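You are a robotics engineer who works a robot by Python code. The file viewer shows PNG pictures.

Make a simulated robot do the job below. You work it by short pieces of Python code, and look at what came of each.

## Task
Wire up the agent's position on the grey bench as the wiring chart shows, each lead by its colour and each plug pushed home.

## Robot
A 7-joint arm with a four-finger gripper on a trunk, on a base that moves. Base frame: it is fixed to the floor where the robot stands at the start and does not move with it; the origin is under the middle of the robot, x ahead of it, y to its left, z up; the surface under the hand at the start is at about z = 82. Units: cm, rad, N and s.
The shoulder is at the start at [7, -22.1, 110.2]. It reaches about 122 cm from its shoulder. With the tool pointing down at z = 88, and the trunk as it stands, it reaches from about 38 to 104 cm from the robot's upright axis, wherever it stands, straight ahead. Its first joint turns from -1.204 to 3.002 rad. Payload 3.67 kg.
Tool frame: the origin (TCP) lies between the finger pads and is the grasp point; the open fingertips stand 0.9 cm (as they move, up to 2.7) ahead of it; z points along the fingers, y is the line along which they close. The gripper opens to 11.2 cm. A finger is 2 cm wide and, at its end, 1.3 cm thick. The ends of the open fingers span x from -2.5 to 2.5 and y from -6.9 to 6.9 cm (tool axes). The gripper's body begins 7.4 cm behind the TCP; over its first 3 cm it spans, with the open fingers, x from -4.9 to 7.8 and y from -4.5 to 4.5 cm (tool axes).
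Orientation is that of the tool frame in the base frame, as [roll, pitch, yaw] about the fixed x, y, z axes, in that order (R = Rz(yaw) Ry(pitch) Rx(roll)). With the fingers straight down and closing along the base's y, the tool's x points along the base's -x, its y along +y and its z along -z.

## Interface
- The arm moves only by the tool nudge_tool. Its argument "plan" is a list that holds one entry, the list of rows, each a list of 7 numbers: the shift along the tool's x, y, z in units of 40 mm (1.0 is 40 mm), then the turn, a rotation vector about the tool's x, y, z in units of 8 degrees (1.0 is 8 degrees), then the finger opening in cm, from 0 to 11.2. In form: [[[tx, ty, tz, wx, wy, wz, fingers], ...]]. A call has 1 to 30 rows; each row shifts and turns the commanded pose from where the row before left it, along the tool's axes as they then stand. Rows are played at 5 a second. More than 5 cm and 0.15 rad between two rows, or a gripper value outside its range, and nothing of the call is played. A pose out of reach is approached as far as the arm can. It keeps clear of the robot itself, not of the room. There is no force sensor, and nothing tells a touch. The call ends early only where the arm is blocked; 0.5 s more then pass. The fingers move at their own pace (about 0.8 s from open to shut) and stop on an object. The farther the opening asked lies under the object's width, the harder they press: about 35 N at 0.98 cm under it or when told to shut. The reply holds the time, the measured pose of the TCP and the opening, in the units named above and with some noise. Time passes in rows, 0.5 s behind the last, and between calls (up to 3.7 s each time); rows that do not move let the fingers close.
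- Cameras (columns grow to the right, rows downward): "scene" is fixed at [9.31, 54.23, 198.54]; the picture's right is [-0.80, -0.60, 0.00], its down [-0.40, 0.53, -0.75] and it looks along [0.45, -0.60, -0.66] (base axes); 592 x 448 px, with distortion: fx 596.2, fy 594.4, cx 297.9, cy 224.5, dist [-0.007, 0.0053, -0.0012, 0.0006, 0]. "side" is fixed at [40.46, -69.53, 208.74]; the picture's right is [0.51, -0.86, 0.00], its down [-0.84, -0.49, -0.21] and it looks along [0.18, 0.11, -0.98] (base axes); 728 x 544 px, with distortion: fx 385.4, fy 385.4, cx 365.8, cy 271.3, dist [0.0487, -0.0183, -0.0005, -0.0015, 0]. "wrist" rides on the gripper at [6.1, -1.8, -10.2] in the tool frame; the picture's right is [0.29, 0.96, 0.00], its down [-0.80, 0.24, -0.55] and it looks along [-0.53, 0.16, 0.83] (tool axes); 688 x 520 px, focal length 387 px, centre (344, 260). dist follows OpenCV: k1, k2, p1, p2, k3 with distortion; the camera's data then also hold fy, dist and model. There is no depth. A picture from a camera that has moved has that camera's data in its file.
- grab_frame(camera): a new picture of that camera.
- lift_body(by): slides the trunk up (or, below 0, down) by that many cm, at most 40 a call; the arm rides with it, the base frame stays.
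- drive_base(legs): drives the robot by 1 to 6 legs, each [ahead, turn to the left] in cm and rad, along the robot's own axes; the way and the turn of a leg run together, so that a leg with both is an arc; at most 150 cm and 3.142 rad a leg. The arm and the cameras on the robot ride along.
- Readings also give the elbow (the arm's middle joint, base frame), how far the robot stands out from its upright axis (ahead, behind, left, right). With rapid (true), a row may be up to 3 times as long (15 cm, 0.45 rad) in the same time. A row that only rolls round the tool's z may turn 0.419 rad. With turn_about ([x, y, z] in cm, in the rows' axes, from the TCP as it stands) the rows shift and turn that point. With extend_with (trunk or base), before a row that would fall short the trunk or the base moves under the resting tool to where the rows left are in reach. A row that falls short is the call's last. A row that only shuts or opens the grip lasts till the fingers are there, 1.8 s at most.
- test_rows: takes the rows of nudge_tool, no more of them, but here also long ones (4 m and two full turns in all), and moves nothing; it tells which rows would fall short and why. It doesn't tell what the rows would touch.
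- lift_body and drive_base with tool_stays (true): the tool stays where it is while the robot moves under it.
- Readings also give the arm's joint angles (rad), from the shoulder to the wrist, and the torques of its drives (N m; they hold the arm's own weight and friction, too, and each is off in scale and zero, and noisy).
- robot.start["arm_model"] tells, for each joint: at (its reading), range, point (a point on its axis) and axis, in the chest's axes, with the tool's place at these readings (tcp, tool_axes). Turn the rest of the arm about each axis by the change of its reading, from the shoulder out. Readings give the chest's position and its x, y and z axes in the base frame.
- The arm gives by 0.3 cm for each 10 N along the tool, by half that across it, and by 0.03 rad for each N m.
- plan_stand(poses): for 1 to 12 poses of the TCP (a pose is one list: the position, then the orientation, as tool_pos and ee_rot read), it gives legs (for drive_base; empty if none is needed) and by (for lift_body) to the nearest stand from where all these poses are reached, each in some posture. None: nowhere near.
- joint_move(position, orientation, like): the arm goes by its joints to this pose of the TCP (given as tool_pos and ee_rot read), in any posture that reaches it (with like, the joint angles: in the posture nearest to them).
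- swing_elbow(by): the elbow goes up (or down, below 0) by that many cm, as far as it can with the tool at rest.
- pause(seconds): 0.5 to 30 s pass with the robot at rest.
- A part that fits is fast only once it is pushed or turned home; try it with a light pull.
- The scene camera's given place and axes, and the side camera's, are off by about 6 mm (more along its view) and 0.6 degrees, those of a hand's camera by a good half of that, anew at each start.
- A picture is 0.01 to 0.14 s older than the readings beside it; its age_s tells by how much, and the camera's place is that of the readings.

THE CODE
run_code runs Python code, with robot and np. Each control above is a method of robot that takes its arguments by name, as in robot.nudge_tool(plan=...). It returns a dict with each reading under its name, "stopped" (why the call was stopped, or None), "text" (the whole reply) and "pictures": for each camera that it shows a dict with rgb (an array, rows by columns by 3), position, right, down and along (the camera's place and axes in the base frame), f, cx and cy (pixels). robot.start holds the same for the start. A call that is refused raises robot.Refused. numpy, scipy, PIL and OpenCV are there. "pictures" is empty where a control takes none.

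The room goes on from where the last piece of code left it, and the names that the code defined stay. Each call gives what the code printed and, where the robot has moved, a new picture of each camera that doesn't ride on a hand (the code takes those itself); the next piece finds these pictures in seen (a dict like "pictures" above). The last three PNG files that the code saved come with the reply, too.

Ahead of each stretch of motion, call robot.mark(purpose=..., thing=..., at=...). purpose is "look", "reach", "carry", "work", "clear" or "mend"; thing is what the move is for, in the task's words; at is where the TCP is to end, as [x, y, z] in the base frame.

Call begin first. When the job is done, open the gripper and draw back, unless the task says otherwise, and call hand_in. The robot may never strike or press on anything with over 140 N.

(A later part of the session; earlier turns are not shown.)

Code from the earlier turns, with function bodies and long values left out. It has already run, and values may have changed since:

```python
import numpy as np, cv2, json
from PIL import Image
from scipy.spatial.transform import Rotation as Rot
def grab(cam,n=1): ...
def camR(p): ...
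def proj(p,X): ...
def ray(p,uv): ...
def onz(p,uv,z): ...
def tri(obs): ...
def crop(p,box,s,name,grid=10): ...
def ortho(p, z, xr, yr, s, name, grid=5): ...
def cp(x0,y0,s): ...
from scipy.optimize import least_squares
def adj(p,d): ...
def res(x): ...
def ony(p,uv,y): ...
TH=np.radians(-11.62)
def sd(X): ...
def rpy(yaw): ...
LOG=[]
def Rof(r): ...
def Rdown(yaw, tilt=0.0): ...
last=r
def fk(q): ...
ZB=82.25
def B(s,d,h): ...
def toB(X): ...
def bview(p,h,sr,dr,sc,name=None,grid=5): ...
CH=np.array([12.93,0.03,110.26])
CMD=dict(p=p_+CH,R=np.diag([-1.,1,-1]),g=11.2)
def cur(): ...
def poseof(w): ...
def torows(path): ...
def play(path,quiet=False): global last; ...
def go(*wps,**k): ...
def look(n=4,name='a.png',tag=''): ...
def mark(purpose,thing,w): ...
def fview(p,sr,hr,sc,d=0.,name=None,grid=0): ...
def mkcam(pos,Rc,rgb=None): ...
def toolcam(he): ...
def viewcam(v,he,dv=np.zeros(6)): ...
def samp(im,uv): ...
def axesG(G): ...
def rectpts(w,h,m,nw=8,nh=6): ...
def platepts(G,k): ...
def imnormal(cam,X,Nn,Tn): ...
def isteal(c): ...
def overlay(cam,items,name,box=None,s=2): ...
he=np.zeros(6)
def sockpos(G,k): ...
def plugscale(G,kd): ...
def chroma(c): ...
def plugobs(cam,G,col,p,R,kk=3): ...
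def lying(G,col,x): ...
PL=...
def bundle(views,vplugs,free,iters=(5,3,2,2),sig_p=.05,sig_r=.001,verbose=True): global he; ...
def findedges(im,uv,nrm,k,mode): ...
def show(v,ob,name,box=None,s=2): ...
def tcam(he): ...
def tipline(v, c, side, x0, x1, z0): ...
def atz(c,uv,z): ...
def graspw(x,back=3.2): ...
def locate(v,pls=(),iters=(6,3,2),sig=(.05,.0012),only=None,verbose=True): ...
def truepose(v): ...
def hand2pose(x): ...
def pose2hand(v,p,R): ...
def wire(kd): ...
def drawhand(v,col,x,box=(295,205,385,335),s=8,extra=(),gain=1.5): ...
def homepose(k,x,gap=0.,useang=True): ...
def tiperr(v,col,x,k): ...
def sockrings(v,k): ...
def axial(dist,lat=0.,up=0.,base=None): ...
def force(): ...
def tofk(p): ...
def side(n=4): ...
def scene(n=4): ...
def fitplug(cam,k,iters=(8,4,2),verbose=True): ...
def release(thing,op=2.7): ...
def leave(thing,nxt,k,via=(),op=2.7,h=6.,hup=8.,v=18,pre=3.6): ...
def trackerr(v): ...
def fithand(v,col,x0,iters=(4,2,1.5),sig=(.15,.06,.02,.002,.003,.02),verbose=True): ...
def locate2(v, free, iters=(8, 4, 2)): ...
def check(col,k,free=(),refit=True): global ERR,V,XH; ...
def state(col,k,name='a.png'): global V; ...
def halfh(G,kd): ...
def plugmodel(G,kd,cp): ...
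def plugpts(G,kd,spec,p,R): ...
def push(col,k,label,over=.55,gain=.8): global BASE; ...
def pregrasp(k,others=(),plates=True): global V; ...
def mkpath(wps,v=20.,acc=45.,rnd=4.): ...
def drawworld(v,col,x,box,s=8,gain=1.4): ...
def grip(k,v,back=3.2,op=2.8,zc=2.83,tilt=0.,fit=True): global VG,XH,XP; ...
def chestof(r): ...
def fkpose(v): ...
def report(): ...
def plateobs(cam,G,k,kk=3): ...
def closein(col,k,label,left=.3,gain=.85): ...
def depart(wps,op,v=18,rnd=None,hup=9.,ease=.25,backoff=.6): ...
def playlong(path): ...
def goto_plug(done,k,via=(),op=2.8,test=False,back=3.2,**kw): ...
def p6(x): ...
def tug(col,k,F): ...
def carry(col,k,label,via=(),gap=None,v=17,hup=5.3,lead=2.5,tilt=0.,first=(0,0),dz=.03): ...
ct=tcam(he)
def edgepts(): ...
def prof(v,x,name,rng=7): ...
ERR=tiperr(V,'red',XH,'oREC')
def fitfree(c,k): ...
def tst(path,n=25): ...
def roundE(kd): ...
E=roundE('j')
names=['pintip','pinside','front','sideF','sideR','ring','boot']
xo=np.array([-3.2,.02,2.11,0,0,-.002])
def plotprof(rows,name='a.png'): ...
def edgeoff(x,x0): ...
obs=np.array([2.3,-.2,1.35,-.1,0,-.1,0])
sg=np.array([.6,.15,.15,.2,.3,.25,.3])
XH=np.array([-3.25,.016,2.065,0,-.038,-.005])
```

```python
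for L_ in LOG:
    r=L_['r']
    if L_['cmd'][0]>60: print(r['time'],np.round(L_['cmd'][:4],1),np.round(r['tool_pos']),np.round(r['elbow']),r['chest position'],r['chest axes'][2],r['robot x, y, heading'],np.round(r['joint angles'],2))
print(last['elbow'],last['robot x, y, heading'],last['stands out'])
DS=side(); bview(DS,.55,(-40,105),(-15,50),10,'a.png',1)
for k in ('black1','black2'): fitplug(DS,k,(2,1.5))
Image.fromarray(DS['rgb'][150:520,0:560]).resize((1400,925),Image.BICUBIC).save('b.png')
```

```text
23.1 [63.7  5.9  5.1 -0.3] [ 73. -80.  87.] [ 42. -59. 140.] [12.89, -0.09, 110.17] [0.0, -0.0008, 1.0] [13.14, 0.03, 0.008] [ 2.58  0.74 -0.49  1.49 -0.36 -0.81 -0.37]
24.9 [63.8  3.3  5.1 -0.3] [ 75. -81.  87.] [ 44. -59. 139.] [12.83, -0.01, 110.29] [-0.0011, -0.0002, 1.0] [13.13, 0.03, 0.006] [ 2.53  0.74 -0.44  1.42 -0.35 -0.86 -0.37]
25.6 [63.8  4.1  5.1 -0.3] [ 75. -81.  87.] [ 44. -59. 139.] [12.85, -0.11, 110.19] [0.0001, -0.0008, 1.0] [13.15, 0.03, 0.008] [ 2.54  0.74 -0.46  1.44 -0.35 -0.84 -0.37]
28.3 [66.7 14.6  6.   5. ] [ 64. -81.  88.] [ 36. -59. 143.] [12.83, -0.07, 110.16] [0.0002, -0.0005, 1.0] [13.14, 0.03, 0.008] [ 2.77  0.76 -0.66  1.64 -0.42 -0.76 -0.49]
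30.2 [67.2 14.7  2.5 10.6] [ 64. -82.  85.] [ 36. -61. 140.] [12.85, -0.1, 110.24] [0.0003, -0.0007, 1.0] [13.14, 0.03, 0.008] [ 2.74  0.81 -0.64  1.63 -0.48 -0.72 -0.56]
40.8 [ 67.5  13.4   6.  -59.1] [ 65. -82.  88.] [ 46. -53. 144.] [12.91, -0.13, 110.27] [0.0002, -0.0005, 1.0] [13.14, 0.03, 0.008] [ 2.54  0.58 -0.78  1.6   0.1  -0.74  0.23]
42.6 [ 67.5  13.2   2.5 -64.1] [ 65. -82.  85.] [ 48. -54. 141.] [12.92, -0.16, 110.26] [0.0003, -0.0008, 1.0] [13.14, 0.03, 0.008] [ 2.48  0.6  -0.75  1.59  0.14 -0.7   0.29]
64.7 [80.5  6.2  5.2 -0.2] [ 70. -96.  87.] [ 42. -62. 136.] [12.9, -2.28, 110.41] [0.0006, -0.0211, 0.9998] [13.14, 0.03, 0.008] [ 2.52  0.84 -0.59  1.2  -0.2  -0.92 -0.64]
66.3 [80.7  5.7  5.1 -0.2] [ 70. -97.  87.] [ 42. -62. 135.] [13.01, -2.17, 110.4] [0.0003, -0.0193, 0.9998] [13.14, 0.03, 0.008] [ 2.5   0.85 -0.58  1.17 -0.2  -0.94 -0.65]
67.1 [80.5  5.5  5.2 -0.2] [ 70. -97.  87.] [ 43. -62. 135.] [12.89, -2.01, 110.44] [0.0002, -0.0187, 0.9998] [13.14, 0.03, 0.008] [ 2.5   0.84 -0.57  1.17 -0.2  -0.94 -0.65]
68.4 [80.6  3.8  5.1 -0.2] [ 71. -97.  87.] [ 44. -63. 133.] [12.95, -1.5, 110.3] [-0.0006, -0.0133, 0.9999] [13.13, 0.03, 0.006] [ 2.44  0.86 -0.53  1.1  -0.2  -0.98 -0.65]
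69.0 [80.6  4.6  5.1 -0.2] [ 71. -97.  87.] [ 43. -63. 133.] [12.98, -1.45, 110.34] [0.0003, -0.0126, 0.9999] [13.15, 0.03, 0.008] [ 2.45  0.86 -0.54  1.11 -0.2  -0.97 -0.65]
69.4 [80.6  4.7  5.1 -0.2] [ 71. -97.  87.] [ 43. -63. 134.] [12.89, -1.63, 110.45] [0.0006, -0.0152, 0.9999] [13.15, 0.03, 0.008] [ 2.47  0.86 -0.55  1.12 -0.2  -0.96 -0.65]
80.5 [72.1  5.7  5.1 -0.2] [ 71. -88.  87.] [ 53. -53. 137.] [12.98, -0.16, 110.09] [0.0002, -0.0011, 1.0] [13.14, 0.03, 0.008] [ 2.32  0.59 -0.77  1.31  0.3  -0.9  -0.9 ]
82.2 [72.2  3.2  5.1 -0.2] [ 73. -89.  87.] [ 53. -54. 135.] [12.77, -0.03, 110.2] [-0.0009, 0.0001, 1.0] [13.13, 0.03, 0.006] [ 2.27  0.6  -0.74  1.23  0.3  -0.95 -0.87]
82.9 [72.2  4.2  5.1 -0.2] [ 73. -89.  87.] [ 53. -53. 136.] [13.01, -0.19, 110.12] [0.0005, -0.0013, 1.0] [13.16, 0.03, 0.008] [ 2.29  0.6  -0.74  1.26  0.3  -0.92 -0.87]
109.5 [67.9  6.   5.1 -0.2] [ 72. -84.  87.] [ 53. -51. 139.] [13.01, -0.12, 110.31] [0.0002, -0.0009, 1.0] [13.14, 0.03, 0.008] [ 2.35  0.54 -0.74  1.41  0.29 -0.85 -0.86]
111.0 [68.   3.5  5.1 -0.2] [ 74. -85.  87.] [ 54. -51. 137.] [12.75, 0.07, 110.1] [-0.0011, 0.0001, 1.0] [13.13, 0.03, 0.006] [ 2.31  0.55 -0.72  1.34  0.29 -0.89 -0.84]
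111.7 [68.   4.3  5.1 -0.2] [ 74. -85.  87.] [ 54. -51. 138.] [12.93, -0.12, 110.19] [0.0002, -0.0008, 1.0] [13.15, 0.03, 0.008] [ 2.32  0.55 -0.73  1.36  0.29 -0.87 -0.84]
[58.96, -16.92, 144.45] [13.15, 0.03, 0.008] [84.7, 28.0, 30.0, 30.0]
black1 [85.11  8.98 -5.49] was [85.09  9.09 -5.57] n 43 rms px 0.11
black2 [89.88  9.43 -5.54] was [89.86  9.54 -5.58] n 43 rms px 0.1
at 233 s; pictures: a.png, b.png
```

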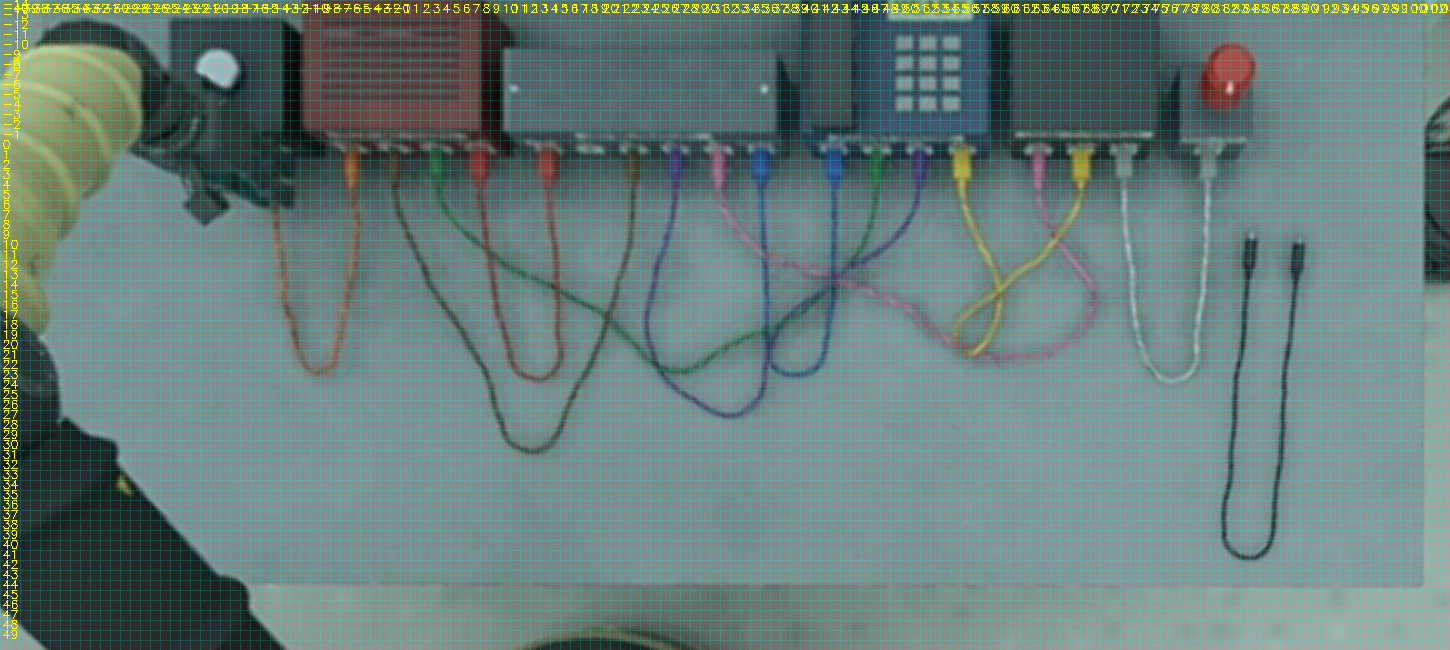

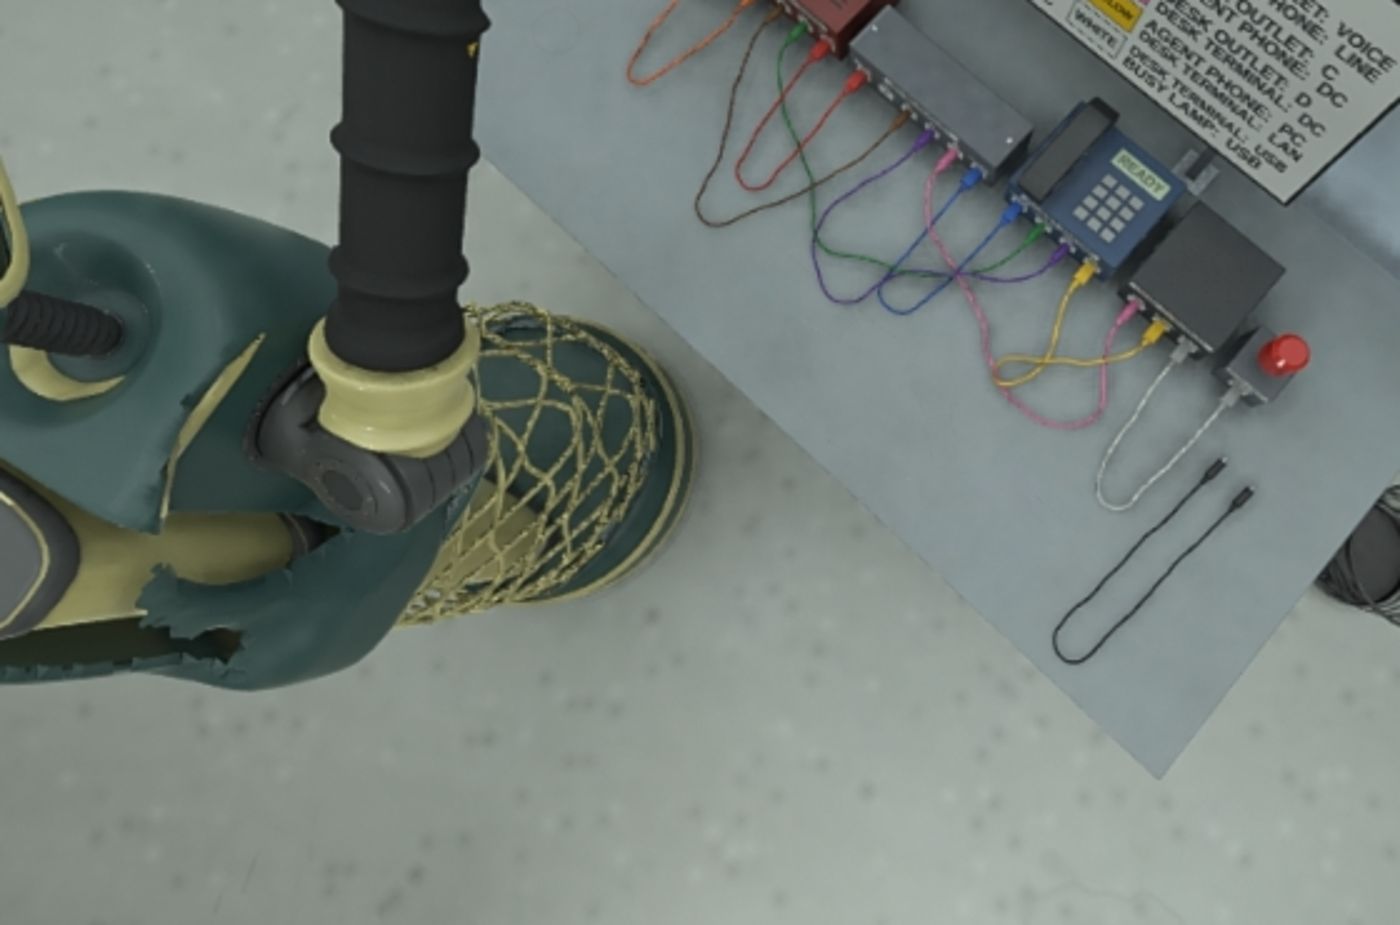

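```python
print(CH,TH,ZB,CMD)
ch=np.array([L_['r']['chest position'] for L_ in LOG[-60:]]); print(ch.mean(0),ch.std(0)); print(np.mean([L_['r']['chest axes'] for L_ in LOG[-60:]],0).round(4))
for w in ([84.8,12.3,2.6],[80,37,42],[40,36,42],[-3,36,42],[-15.5,4,5],[19.7,4,5]):
    X=B(*w); a=.27; Rz=Rot.from_euler('z',a).as_matrix(); print(w,np.round(X,1),np.round(Rz@(X-[13.15,0,0]),1))
```

```text
[1.2930e+01 3.0000e-02 1.1026e+02] -0.20280725908174108 82.25 {'p': array([89.84019349, -6.74305598, 87.75928534]), 'R': array([[-0.97823348,  0.20521738, -0.03074223],
       [ 0.20511612,  0.97871642,  0.00644603],
       [ 0.03141076,  0.        , -0.99950656]]), 'g': np.float64(0.0), 'psi': np.float64(-0.22222443127671704)}
[ 1.29105000e+01 -6.16666667e-03  1.10185833e+02] [0.09810581 0.06638503 0.0905224 ]
[[ 1.0e+00  1.3e-03 -0.0e+00]
 [-1.3e-03  1.0e+00  3.0e-04]
 [ 0.0e+00 -3.0e-04  1.0e+00]]
[84.8, 12.3, 2.6] [ 62.5 -99.4  84.8] [ 74.  -82.7  84.8]
[80, 37, 42] [ 39.2 -89.7 124.2] [ 49.1 -79.5 124.2]
[40, 36, 42] [ 48.3 -50.8 124.2] [ 47.4 -39.6 124.2]
[-3, 36, 42] [ 56.9  -8.6 124.2] [ 44.5   3.3 124.2]
[-15.5, 4, 5] [90.8 -2.8 87.2] [75.6 18.  87.2]
[19.7, 4, 5] [ 83.7 -37.3  87.2] [ 77.9 -17.2  87.2]
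at 233 s; pictures: none, as the robot has not moved
```

```python
path=depart([[10,14,14,8,0,3.6]],2.8,v=20,ease=.33,hup=10)
mark('clear','orange lead plug',path[-1]); playlong(path)
b0=np.array(last['robot x, y, heading']); g=graspw(PL['black1'],3.2)
mark('reach','black lead plug',[g[0],g[1],6])
r=robot.drive_base(legs=[[0,-.27]]); print(r['text'])
b1=np.array(r['robot x, y, heading']); RCH=Rot.from_euler('z',b1[2]-b0[2]).as_matrix()
mv=lambda X:np.r_[b1[:2],0]+RCH@(X-np.r_[b0[:2],0])
CH_old=CH.copy(); CH=mv(CH); CMD['p']=mv(CMD['p']); CMD['R']=RCH@CMD['R']
def chestof(r):
    A=np.array(r['chest axes']).T
    if abs(r['robot x, y, heading'][2]-b0[2])<.05 and np.hypot(A[0,2],A[1,2])<.003: return CH_old,np.eye(3)
    if np.hypot(A[0,2],A[1,2])<.003: return CH,RCH
    return np.array(r['chest position'])+np.array([.02,.07,0]),Rot.from_matrix(A).as_matrix()@Rot.from_euler('xz',[-.0005,-.0013]).as_matrix()
last=r; LOG.append(dict(cmd=cur(),p=CMD['p'].copy(),R=CMD['R'].copy(),r={k:v for k,v in r.items() if k!='pictures'})); report(); print(CH,RCH[:,0])
```

```text
t 235.7 stopped None cmd [10.  14.  14.   8.  -0.   3.6] w 3.6 
  read-cmd [ 0.01 -0.4  -0.18] fk-cmd [ 0.09 -0.31 -0.  ] rot [0.004  0.0002 0.0043] lean [0.0002, -0.0001] tq [31.04, -5.85, 3.22, -9.73, -0.09, 0.14, 0.19]
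time: 237.1
tool_pos: [67.06, -41.76, 95.99]
ee_rot: [3.141, -0.004, 2.806]
gripper_width: 3.6
joint angles: [2.695, 0.169, 0.031, 2.082, -0.283, -0.634, 0.253]
joint torques: [31.0, -5.59, 3.5, -10.51, -0.16, 0.01, 0.06]
elbow: [35.82, -38.5, 154.84]
trunk travel left (down, up): [-55.0, 29.0]
robot x, y, heading: [13.23, 0.15, -0.265]
stands out: [69.5, 28.0, 30.0, 37.6]
chest position: [12.91, 0.06, 110.12]
chest axes: [[0.9643, -0.2647, -0.0003], [0.2647, 0.9643, 0.0], [0.0003, -0.0001, 1.0]]
t 237.1 stopped None cmd [27.36 19.82 14.   -7.64 -0.    3.6 ] w 3.6 
  read-cmd [ 0.04 -0.42 -0.26] fk-cmd [ 0.19 -0.24 -0.13] rot [0.0008 0.0026 0.0044] lean [0.0003, -0.0001] tq [31.0, -5.59, 3.5, -10.51, -0.16, 0.01, 0.06]
[ 13.02777706   0.20662052 110.26      ] [ 0.96296637 -0.26962154 -0.        ]
at 237 s; pictures: scene, side
```

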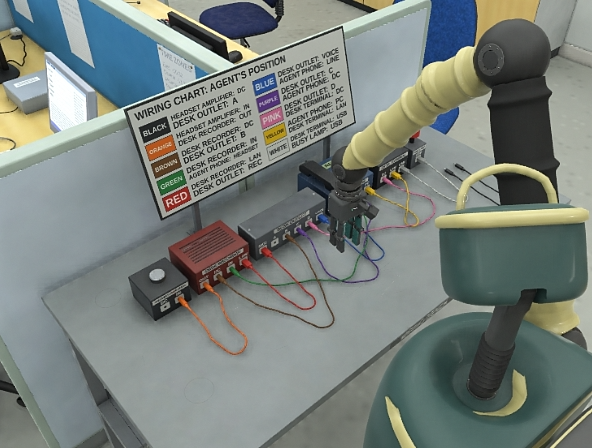

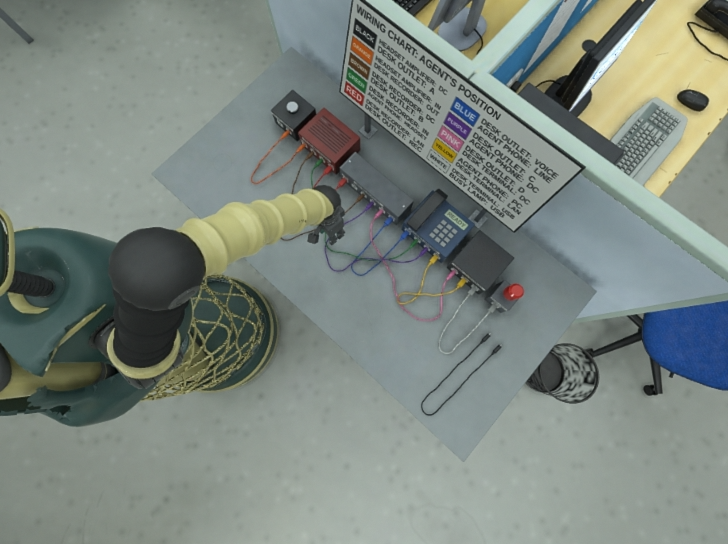

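```python
PL['black1']=[85.1,9.05,-5.55]; g=graspw(PL['black1'],3.2)
def tstw(wps): 
    pts=[cur()]+[np.array(w,float) for w in wps]; P=[]
    for a,b in zip(pts[:-1],pts[1:]):
        n=max(1,int(np.ceil(np.linalg.norm(b[:3]-a[:3])/14))); P+=[a+(b-a)*(i+1)/n for i in range(n)]
    t=robot.test_rows(plan=[torows(np.array(P))])['text']; print(len(P),t); return np.array(P)
for H,dd in ((42,36),(36,36)):
    P=tstw([[75,14,12,-6,0,3.6],[g[0],g[1],6,-5.5,0,3.6],[g[0],g[1],2.6,-5.5,0,3.6],[81,dd+1,H,-5,0,0],[-3,dd,H,0,0,0],[-15.5,14,10,0,0,0],[-15.5,3.5,5.1,0,0,0]])
print(np.round(P[:,:3]))
```

```text
21 would fall short: row 13, 14, 15, 16, 17, 18, 19, 20, 21 (row 13: the arm would meet the robot's body; short by 2.4 cm and 0.0 rad; another posture of the arm reaches the last pose; with extend_with the robot looks for a place from which the rows are in reach)
20 would fall short: row 13, 14, 15, 16, 17, 18, 19, 20 (row 13: the arm would meet the robot's body; short by 11.7 cm and 0.0 rad; another posture of the arm reaches the last pose; with extend_with the robot looks for a place from which the rows are in reach)
[[ 39.  18.  14.]
 [ 51.  17.  13.]
 [ 63.  15.  12.]
 [ 75.  14.  12.]
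 [ 85.  12.   6.]
 [ 85.  12.   3.]
 [ 84.  20.  14.]
 [ 82.  29.  25.]
 [ 81.  37.  36.]
 [ 69.  37.  36.]
 [ 57.  37.  36.]
 [ 45.  37.  36.]
 [ 33.  36.  36.]
 [ 21.  36.  36.]
 [  9.  36.  36.]
 [ -3.  36.  36.]
 [ -7.  29.  27.]
 [-11.  21.  19.]
 [-16.  14.  10.]
 [-16.   4.   5.]]
at 237 s; pictures: scene, side
```

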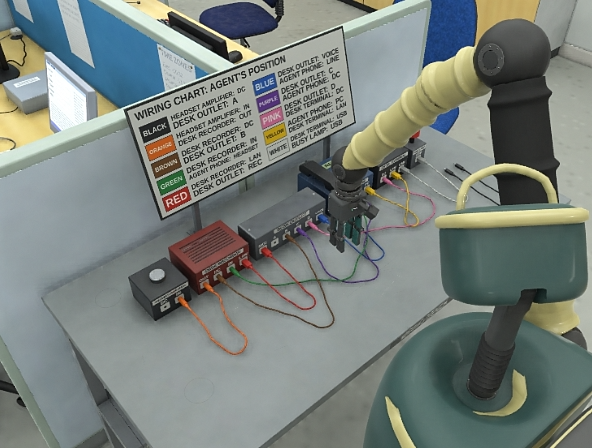

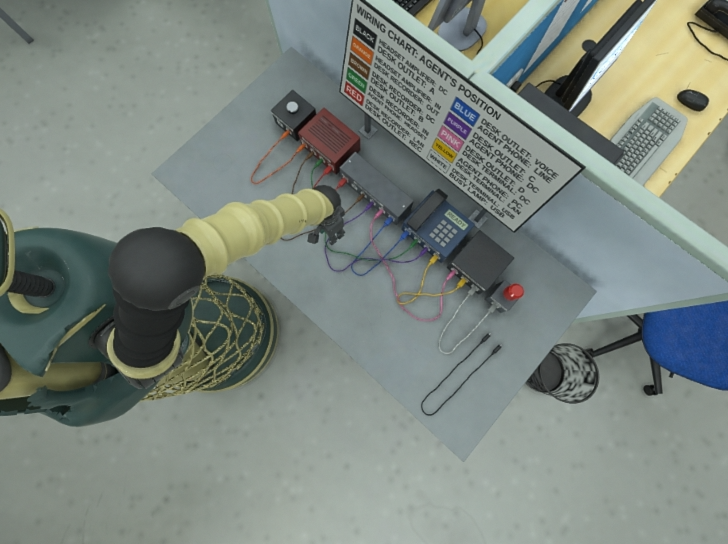

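```python
import re
def tstq(wps,step=10):
    pts=[cur()]+[np.array(w,float) for w in wps]; P=[]
    for i_,(a,b) in enumerate(zip(pts[:-1],pts[1:])):
        n=max(1,int(np.ceil(np.linalg.norm(b[:3]-a[:3])/(step if i_>1 else 30)))); P+=[a+(b-a)*(i+1)/n for i in range(n)]
    t=robot.test_rows(plan=[torows(np.array(P))])['text']
    m=re.search(r'\(row (\d+): ([^;]*);([^;]*)',t)
    return 'ok' if 'every row' in t else (str(np.round(P[int(m.group(1))-1][:3]))+m.group(2)+m.group(3))
for dd,H in ((36,28),(36,22),(36,16),(36,10),(32,42),(32,36),(32,28),(32,20),(28,42),(28,36),(28,28),(24,42),(24,30),(20,30)):
    print(dd,H,tstq([[75,14,12,-6,0,3.6],[g[0],g[1],2.6,-5.5,0,3.6],[81,dd+1,H,-5,0,0],[-3,dd,H,0,0,0],[-15.5,14,10,0,0,0],[-15.5,3.5,5.1,0,0,0]]))
```

```text
36 28 [34. 36. 28.]the arm would meet the robot's body short by 4.6 cm and 0.0 rad
36 22 [25. 36. 22.]the arm would meet the robot's body short by 7.0 cm and 0.0 rad
36 16 [16. 36. 16.]the arm would meet the robot's body short by 4.6 cm and 0.0 rad
36 10 ok
32 42 [44. 33. 42.]the arm would meet the robot's body short by 0.5 cm and 0.0 rad
32 36 [34. 32. 36.]the arm would meet the robot's body short by 6.9 cm and 0.0 rad
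32 28 [25. 32. 28.]the arm would meet the robot's body short by 9.7 cm and 0.0 rad
32 20 ok
28 42 [34. 28. 42.]the arm would meet the robot's body short by 5.9 cm and 0.0 rad
28 36 [34. 28. 36.]the arm would meet the robot's body short by 3.0 cm and 0.0 rad
28 28 ok
24 42 ok
24 30 ok
20 30 ok
at 237 s; pictures: scene, side
```

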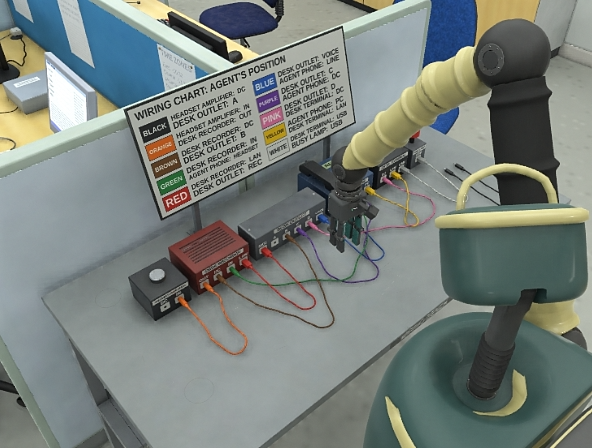

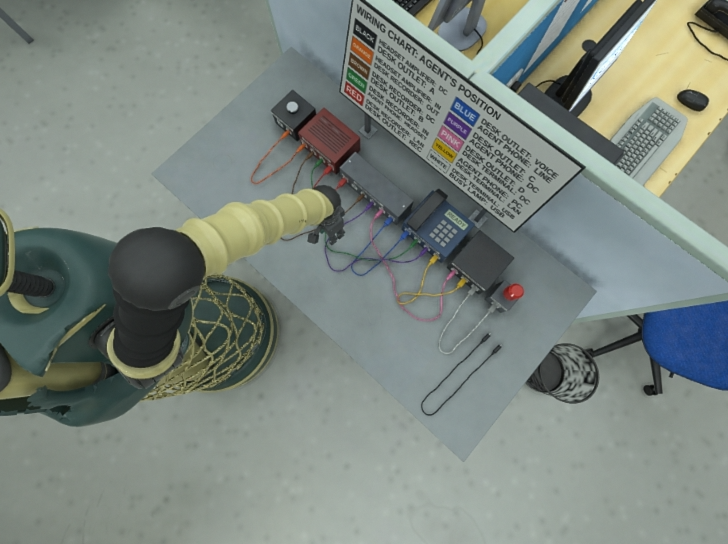

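```python
def Leff(h,a,L=60.):
    y=max(h-2.5,.01); s=np.sqrt(y*y+2*a*y)
    if s>L:
        a=max((L*L-y*y)/(2*y),.1); s=L
    return L-s+a*np.arccosh(1+y/a)-3
def drag(path,a):
    q=np.array([89.5,13.3]); tr=[q.copy()]
    P=np.vstack([np.linspace(u,v_,6) for u,v_ in zip(path[:-1],path[1:])])
    for w in P:
        hnd=w[:2]+[0,1.5]; dvec=hnd-q; dist=np.linalg.norm(dvec); L=Leff(w[2],a)
        if dist>L: q=q+dvec/dist*(dist-L); tr.append(q.copy())
    return np.array(tr)
def simpath(wps,rnd):
    old=dict(CMD); CMD['p'],CMD['R']=poseof([g[0],g[1],2.6,-5.5,0,0]); CMD['g']=0
    p=mkpath(wps,v=23,acc=40,rnd=rnd); CMD.update(old); return p
DS=side(); im=bview(DS,.55,(-40,105),(-15,55),10,'a.png',5); im=np.array(Image.open('a.png'))
W1=[[83,24,28,-5,0,0],[78,45,52,-5,0,0],[54,41,44,-5,0,0],[36,35.5,11,-3,0,0],[-4,35.5,11,0,0,0],[-19,29,24,0,0,0],[-15.5,12,9,0,0,0],[-15.5,8.5,5.2,0,0,0],[-15.5,5.8,5.2,0,0,0]]
p=simpath(W1,[8,10,10,8,8,8,4,2]); print(len(p))
px=lambda X:np.round(np.stack([(X[:,0]+40)*10,(X[:,1]+15)*10],1)).astype(np.int32)
cv2.polylines(im,[px(p)],False,(255,255,255),1)
for a,cn in ((5,(255,0,0)),(12,(0,255,0)),(25,(0,0,255))):
    tr=drag(p,a); cv2.polylines(im,[px(tr)],False,cn,2); print(a,np.round(tr[-1],1))
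Image.fromarray(im).save('a.png')
t=robot.test_rows(plan=[torows(np.vstack([[75,14,12,-6,0,3.6],[g[0],g[1],2.6,-5.5,0,3.6],p[np.unique(np.linspace(1,len(p)-1,28).astype(int))]]))])['text']; print(t)
```

```text
48
5 [27.  33.6]
12 [30.  31.5]
25 [32.3 30.2]
every row is in reach
at 237 s; pictures: scene, side, a.png
```

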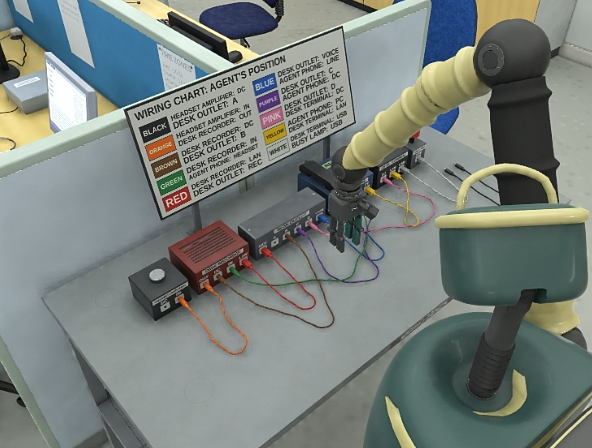

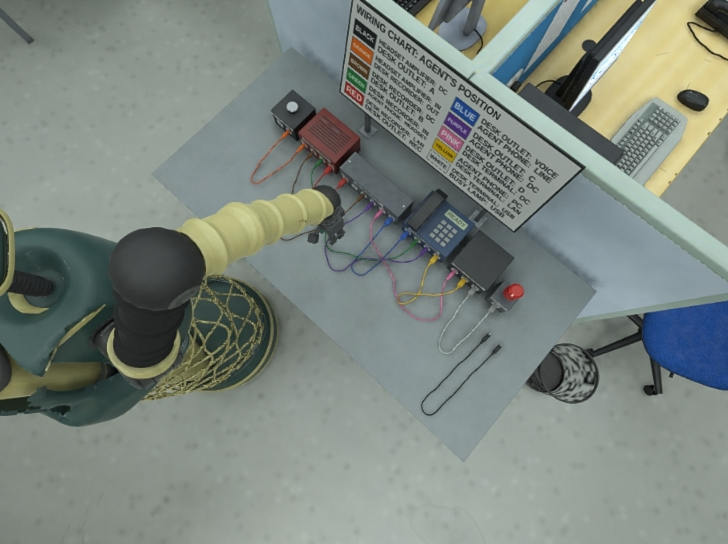

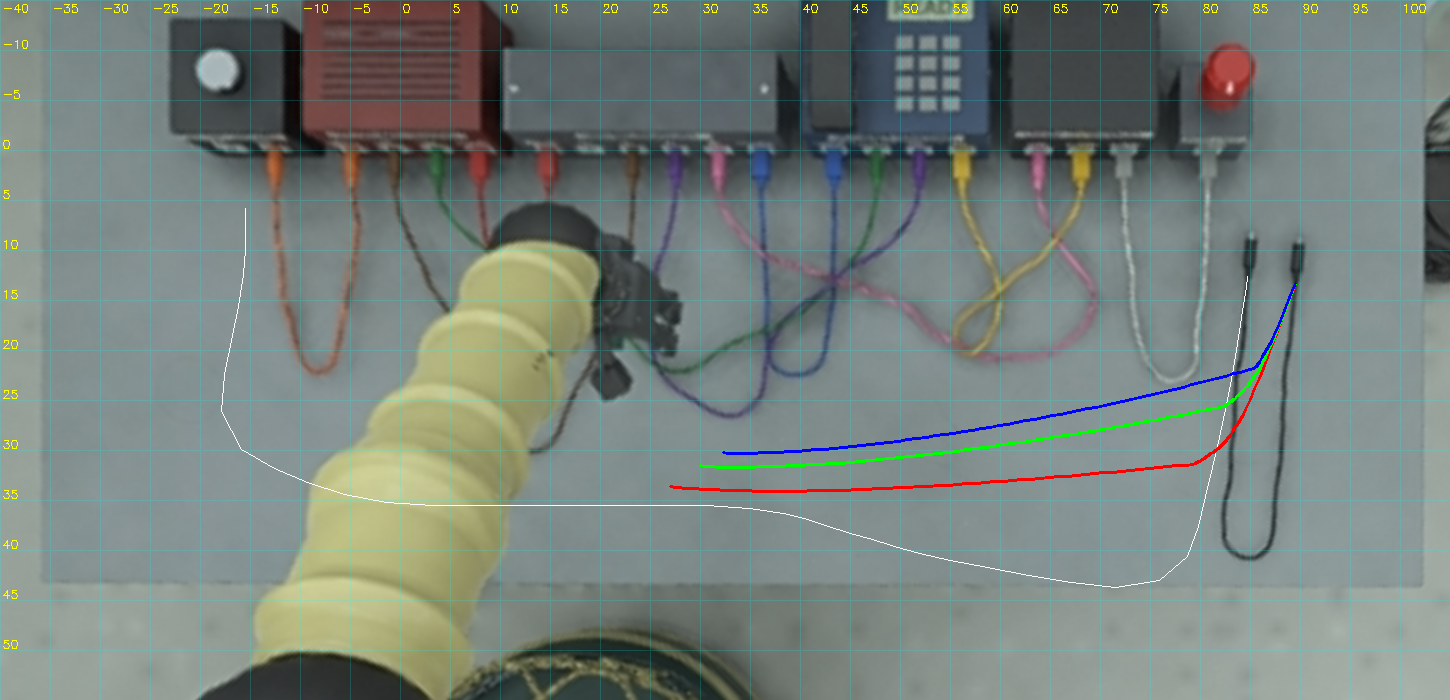

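```python
tgt=[g[0],g[1],6,PL['black1'][2],0,3.6]
mark('reach','black lead plug',tgt)
go([76,14.5,11.5,-6,0,3.6],tgt,v=22,acc=40,rnd=8)
V=look(6,None); V['dv']=np.array([0,0,-.05,0,0,0.])
ob=locate(V,sig=(.15,.002),iters=(9,4,2))
c=viewcam(V,he,V['dv']); o=[fitplug(c,j) for j in ('black1',)]; show(V,(ob[0],o),'a.png')
```

```text
t 241.9 stopped None cmd [84.79 12.23  6.   -5.55 -0.    3.6 ] w 3.6 
  read-cmd [-0.39 -0.45 -0.16] fk-cmd [-0.2  -0.12  0.12] rot [ 0.002  -0.0055  0.0043] lean [0.0002, -0.0005] tq [37.88, -24.6, 6.58, -14.52, -0.26, 0.14, -0.13]
locate dv(s,d,h) [-0.159  0.008 -0.109] [-0.0015  0.0005  0.0008] rms px 0.22 [('tDC', 22), ('lUSB', 21)]
black1 [85.21  9.06 -5.38] was [85.1   9.05 -5.55] n 43 rms px 0.25
at 242 s; pictures: scene, side, a.png
```

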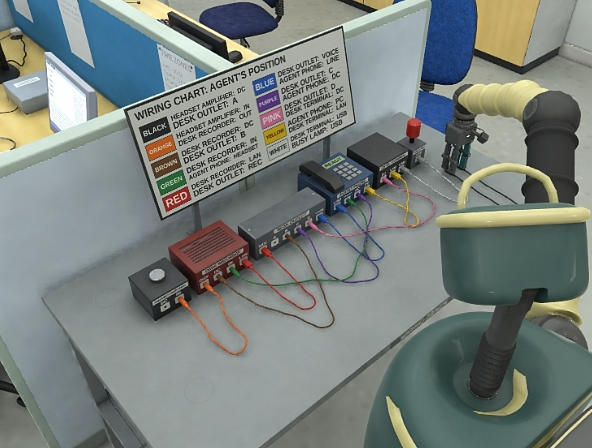

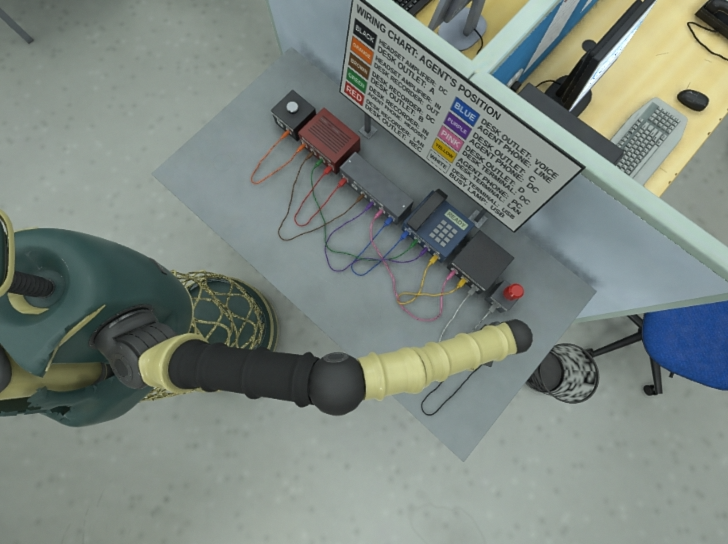

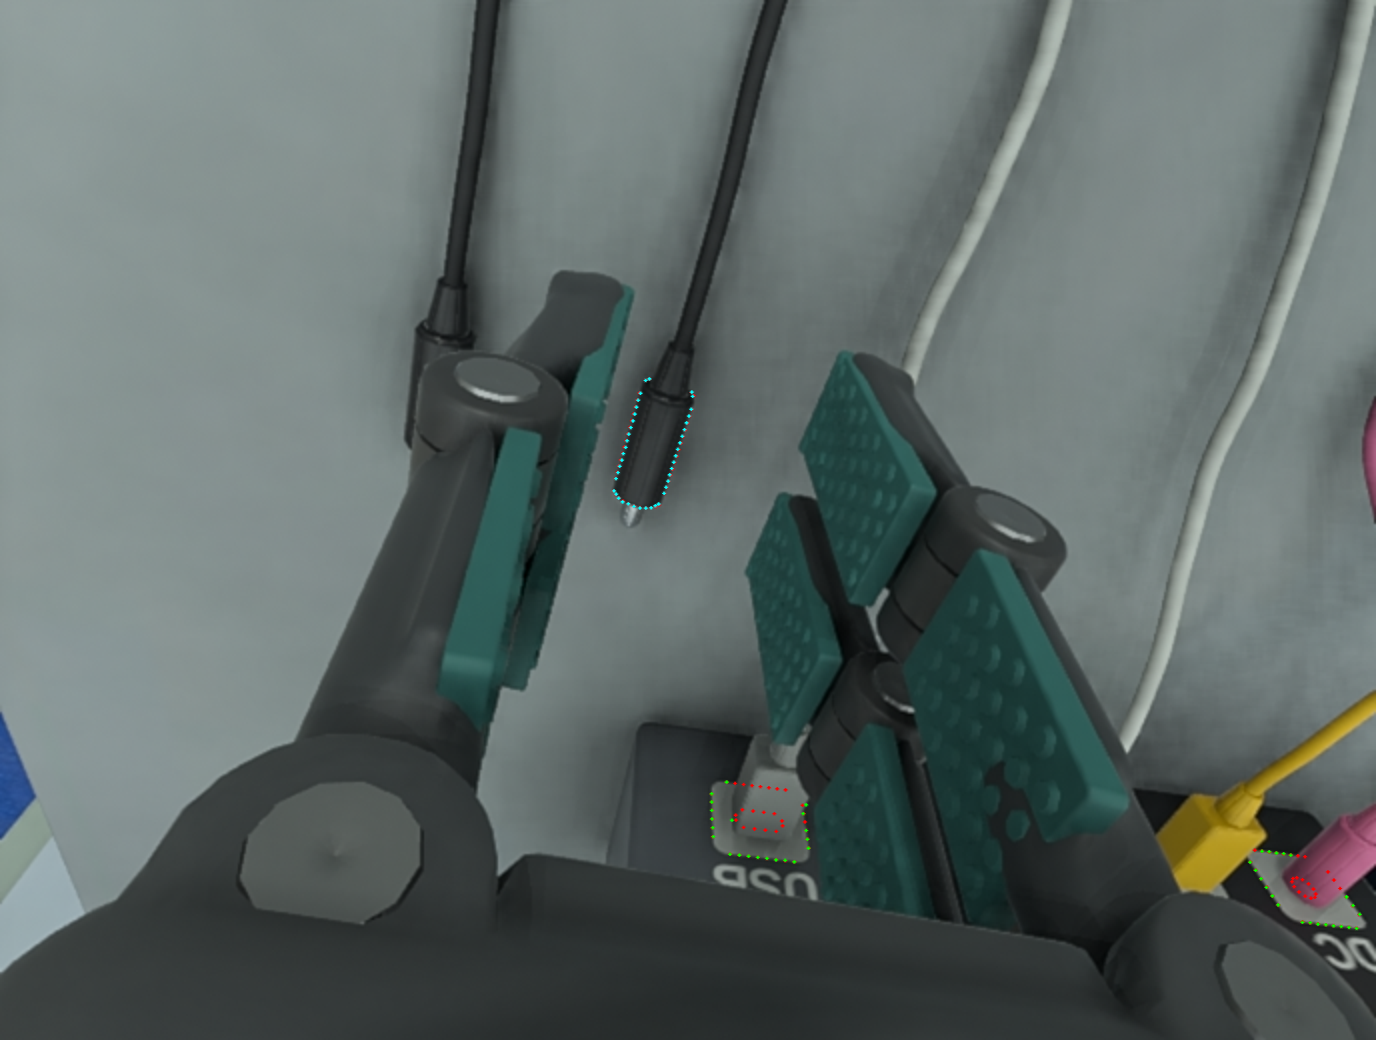

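```python
grip('black1',V,back=3.2,op=2.8,zc=2.88)
assert 1.05<VG['w']<1.45,VG['w']
VGb=VG; Image.fromarray(drawhand(VG,'black',XH,box=(275,205,385,345),s=6,gain=2.2)).save('b.png')
p=mkpath([[83,24,28,-5,0,0],[78,45,52,-5,0,0],[54,41,44,-5,0,0],[36,35.5,11,-3,0,0],[24,35.5,11,-2,0,0]],v=23,acc=40,rnd=[8,10,10,7])
t=tst(p,30); print(len(p),t); assert 'every row' in t
hp=homepose('aDC',np.r_[XH[:3],0,0,0],1.8)
mark('carry','black lead plug to headset amplifier DC',hp)
playlong(p)
DS=side(); bview(DS,.55,(-40,105),(-15,55),10,'a.png',5)
```

```text
t 244.4 stopped None cmd [85.16 12.3   2.6  -5.38 -0.    0.  ] w 1.27 
  read-cmd [ 0.02 -0.37 -0.24] fk-cmd [0.03 0.13 0.02] rot [-0.0036 -0.0021  0.0076] lean [0.0, -0.0007] tq [36.48, -23.05, 6.79, -13.26, -0.28, 0.16, 0.09]
as it lay [-3.376e+00  1.560e-01  2.194e+00 -2.000e-03  2.000e-03  7.000e-03] tcp over bench by joints 2.699 by command 2.830
in hand [-3.292e+00 -1.600e-02  2.195e+00 -0.000e+00  2.000e-03 -4.000e-03] prior [-3.376e+00  0.000e+00  2.194e+00  0.000e+00  2.000e-03  0.000e+00] n 21 rms px 0.21
32 every row is in reach
t 252.1 stopped None cmd [24.  35.5 11.  -2.  -0.   0. ] w 1.27 
  read-cmd [-0.22 -0.46 -0.12] fk-cmd [-0.06 -0.24  0.06] rot [-0.0031  0.0006 -0.0003] lean [-0.0001, -0.0005] tq [22.59, 4.53, -3.88, -7.07, -0.07, 0.32, -0.14]
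at 253 s; pictures: scene, side, b.png, a.png
```

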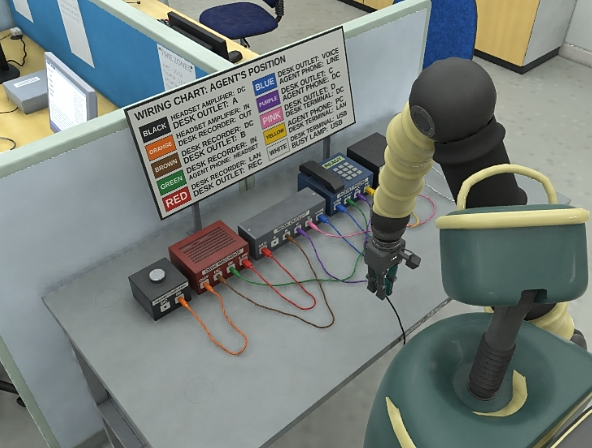

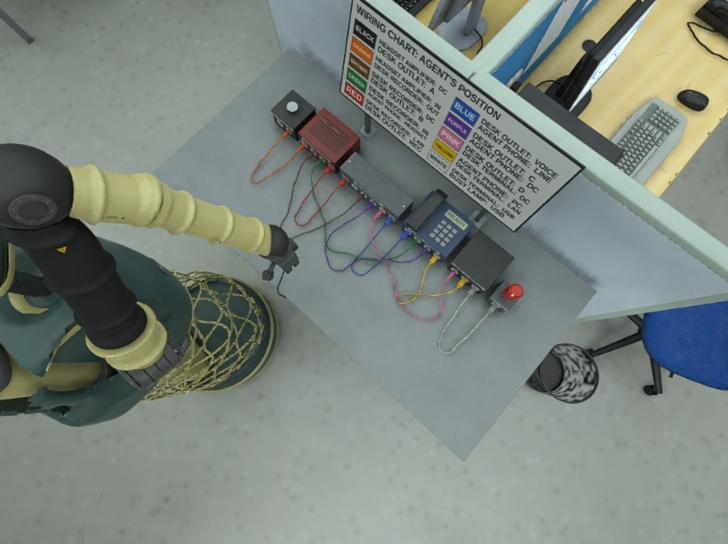

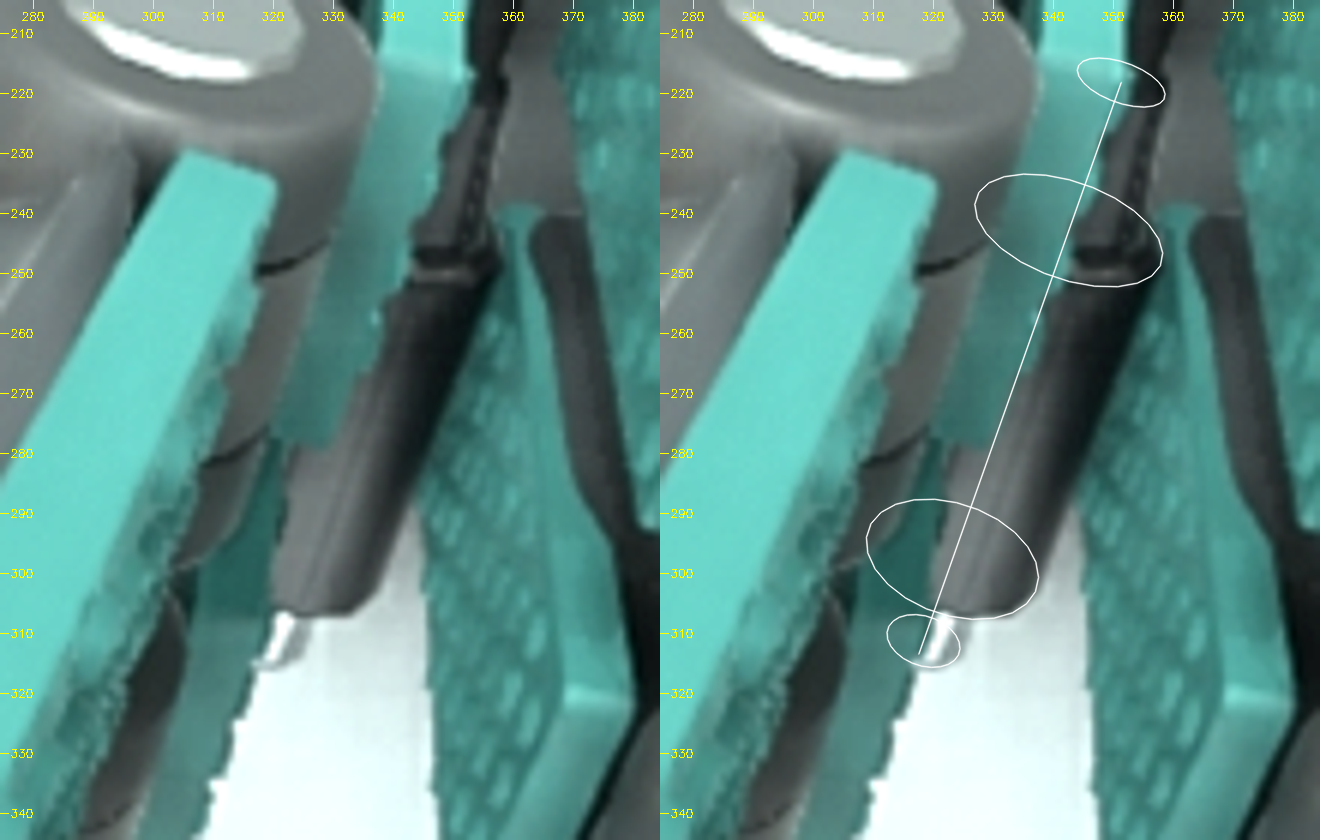

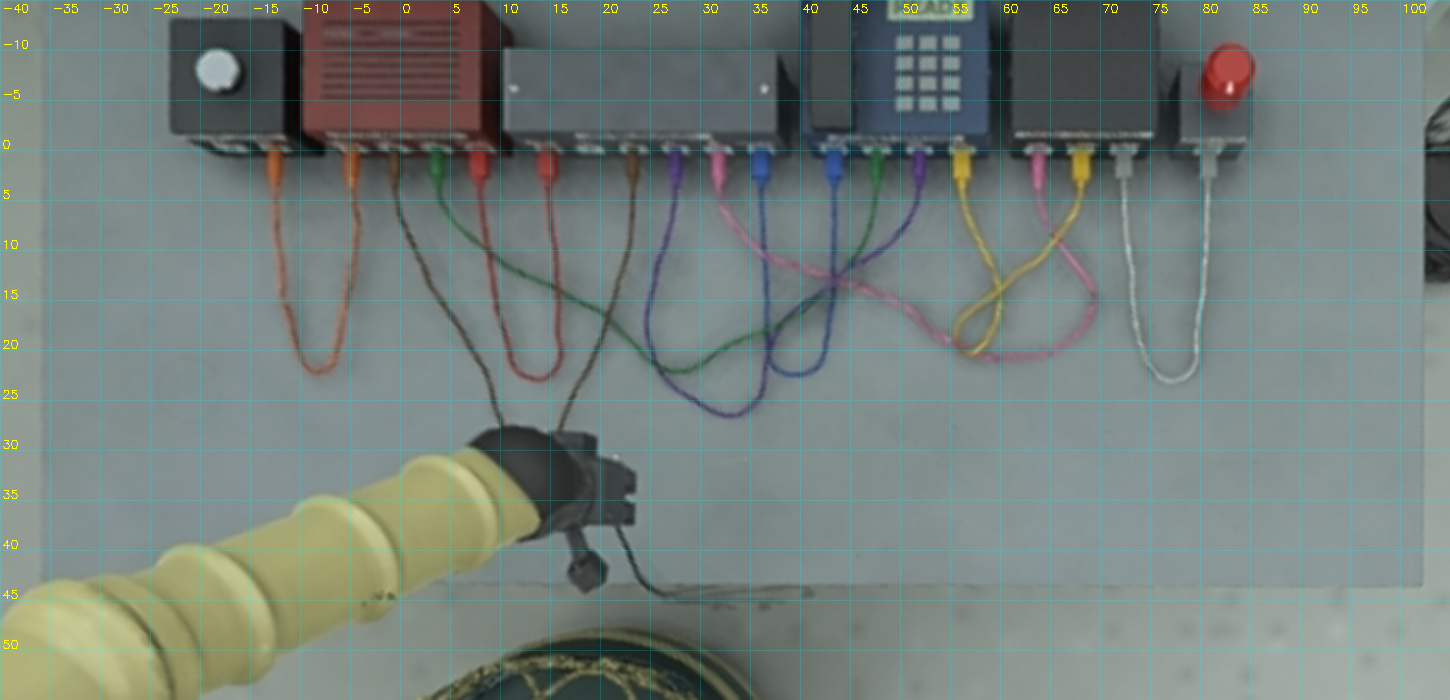

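```python
DS=grab('side',1); SS=grab('scene',1)
Image.fromarray(DS['rgb'][220:360,200:400]).resize((1200,840),Image.BICUBIC).save('a.png')
Image.fromarray(SS['rgb'][240:448,290:500]).resize((1050,1040),Image.BICUBIC).save('b.png')
V=look(1,'c.png'); print(np.round(last['joint angles'],2),last['elbow'])
```

```text
[ 2.81 -0.25 -0.16  2.46  0.68 -0.48 -0.73] [36.2, -16.5, 156.77]
at 258 s; pictures: a.png, b.png, c.png
```

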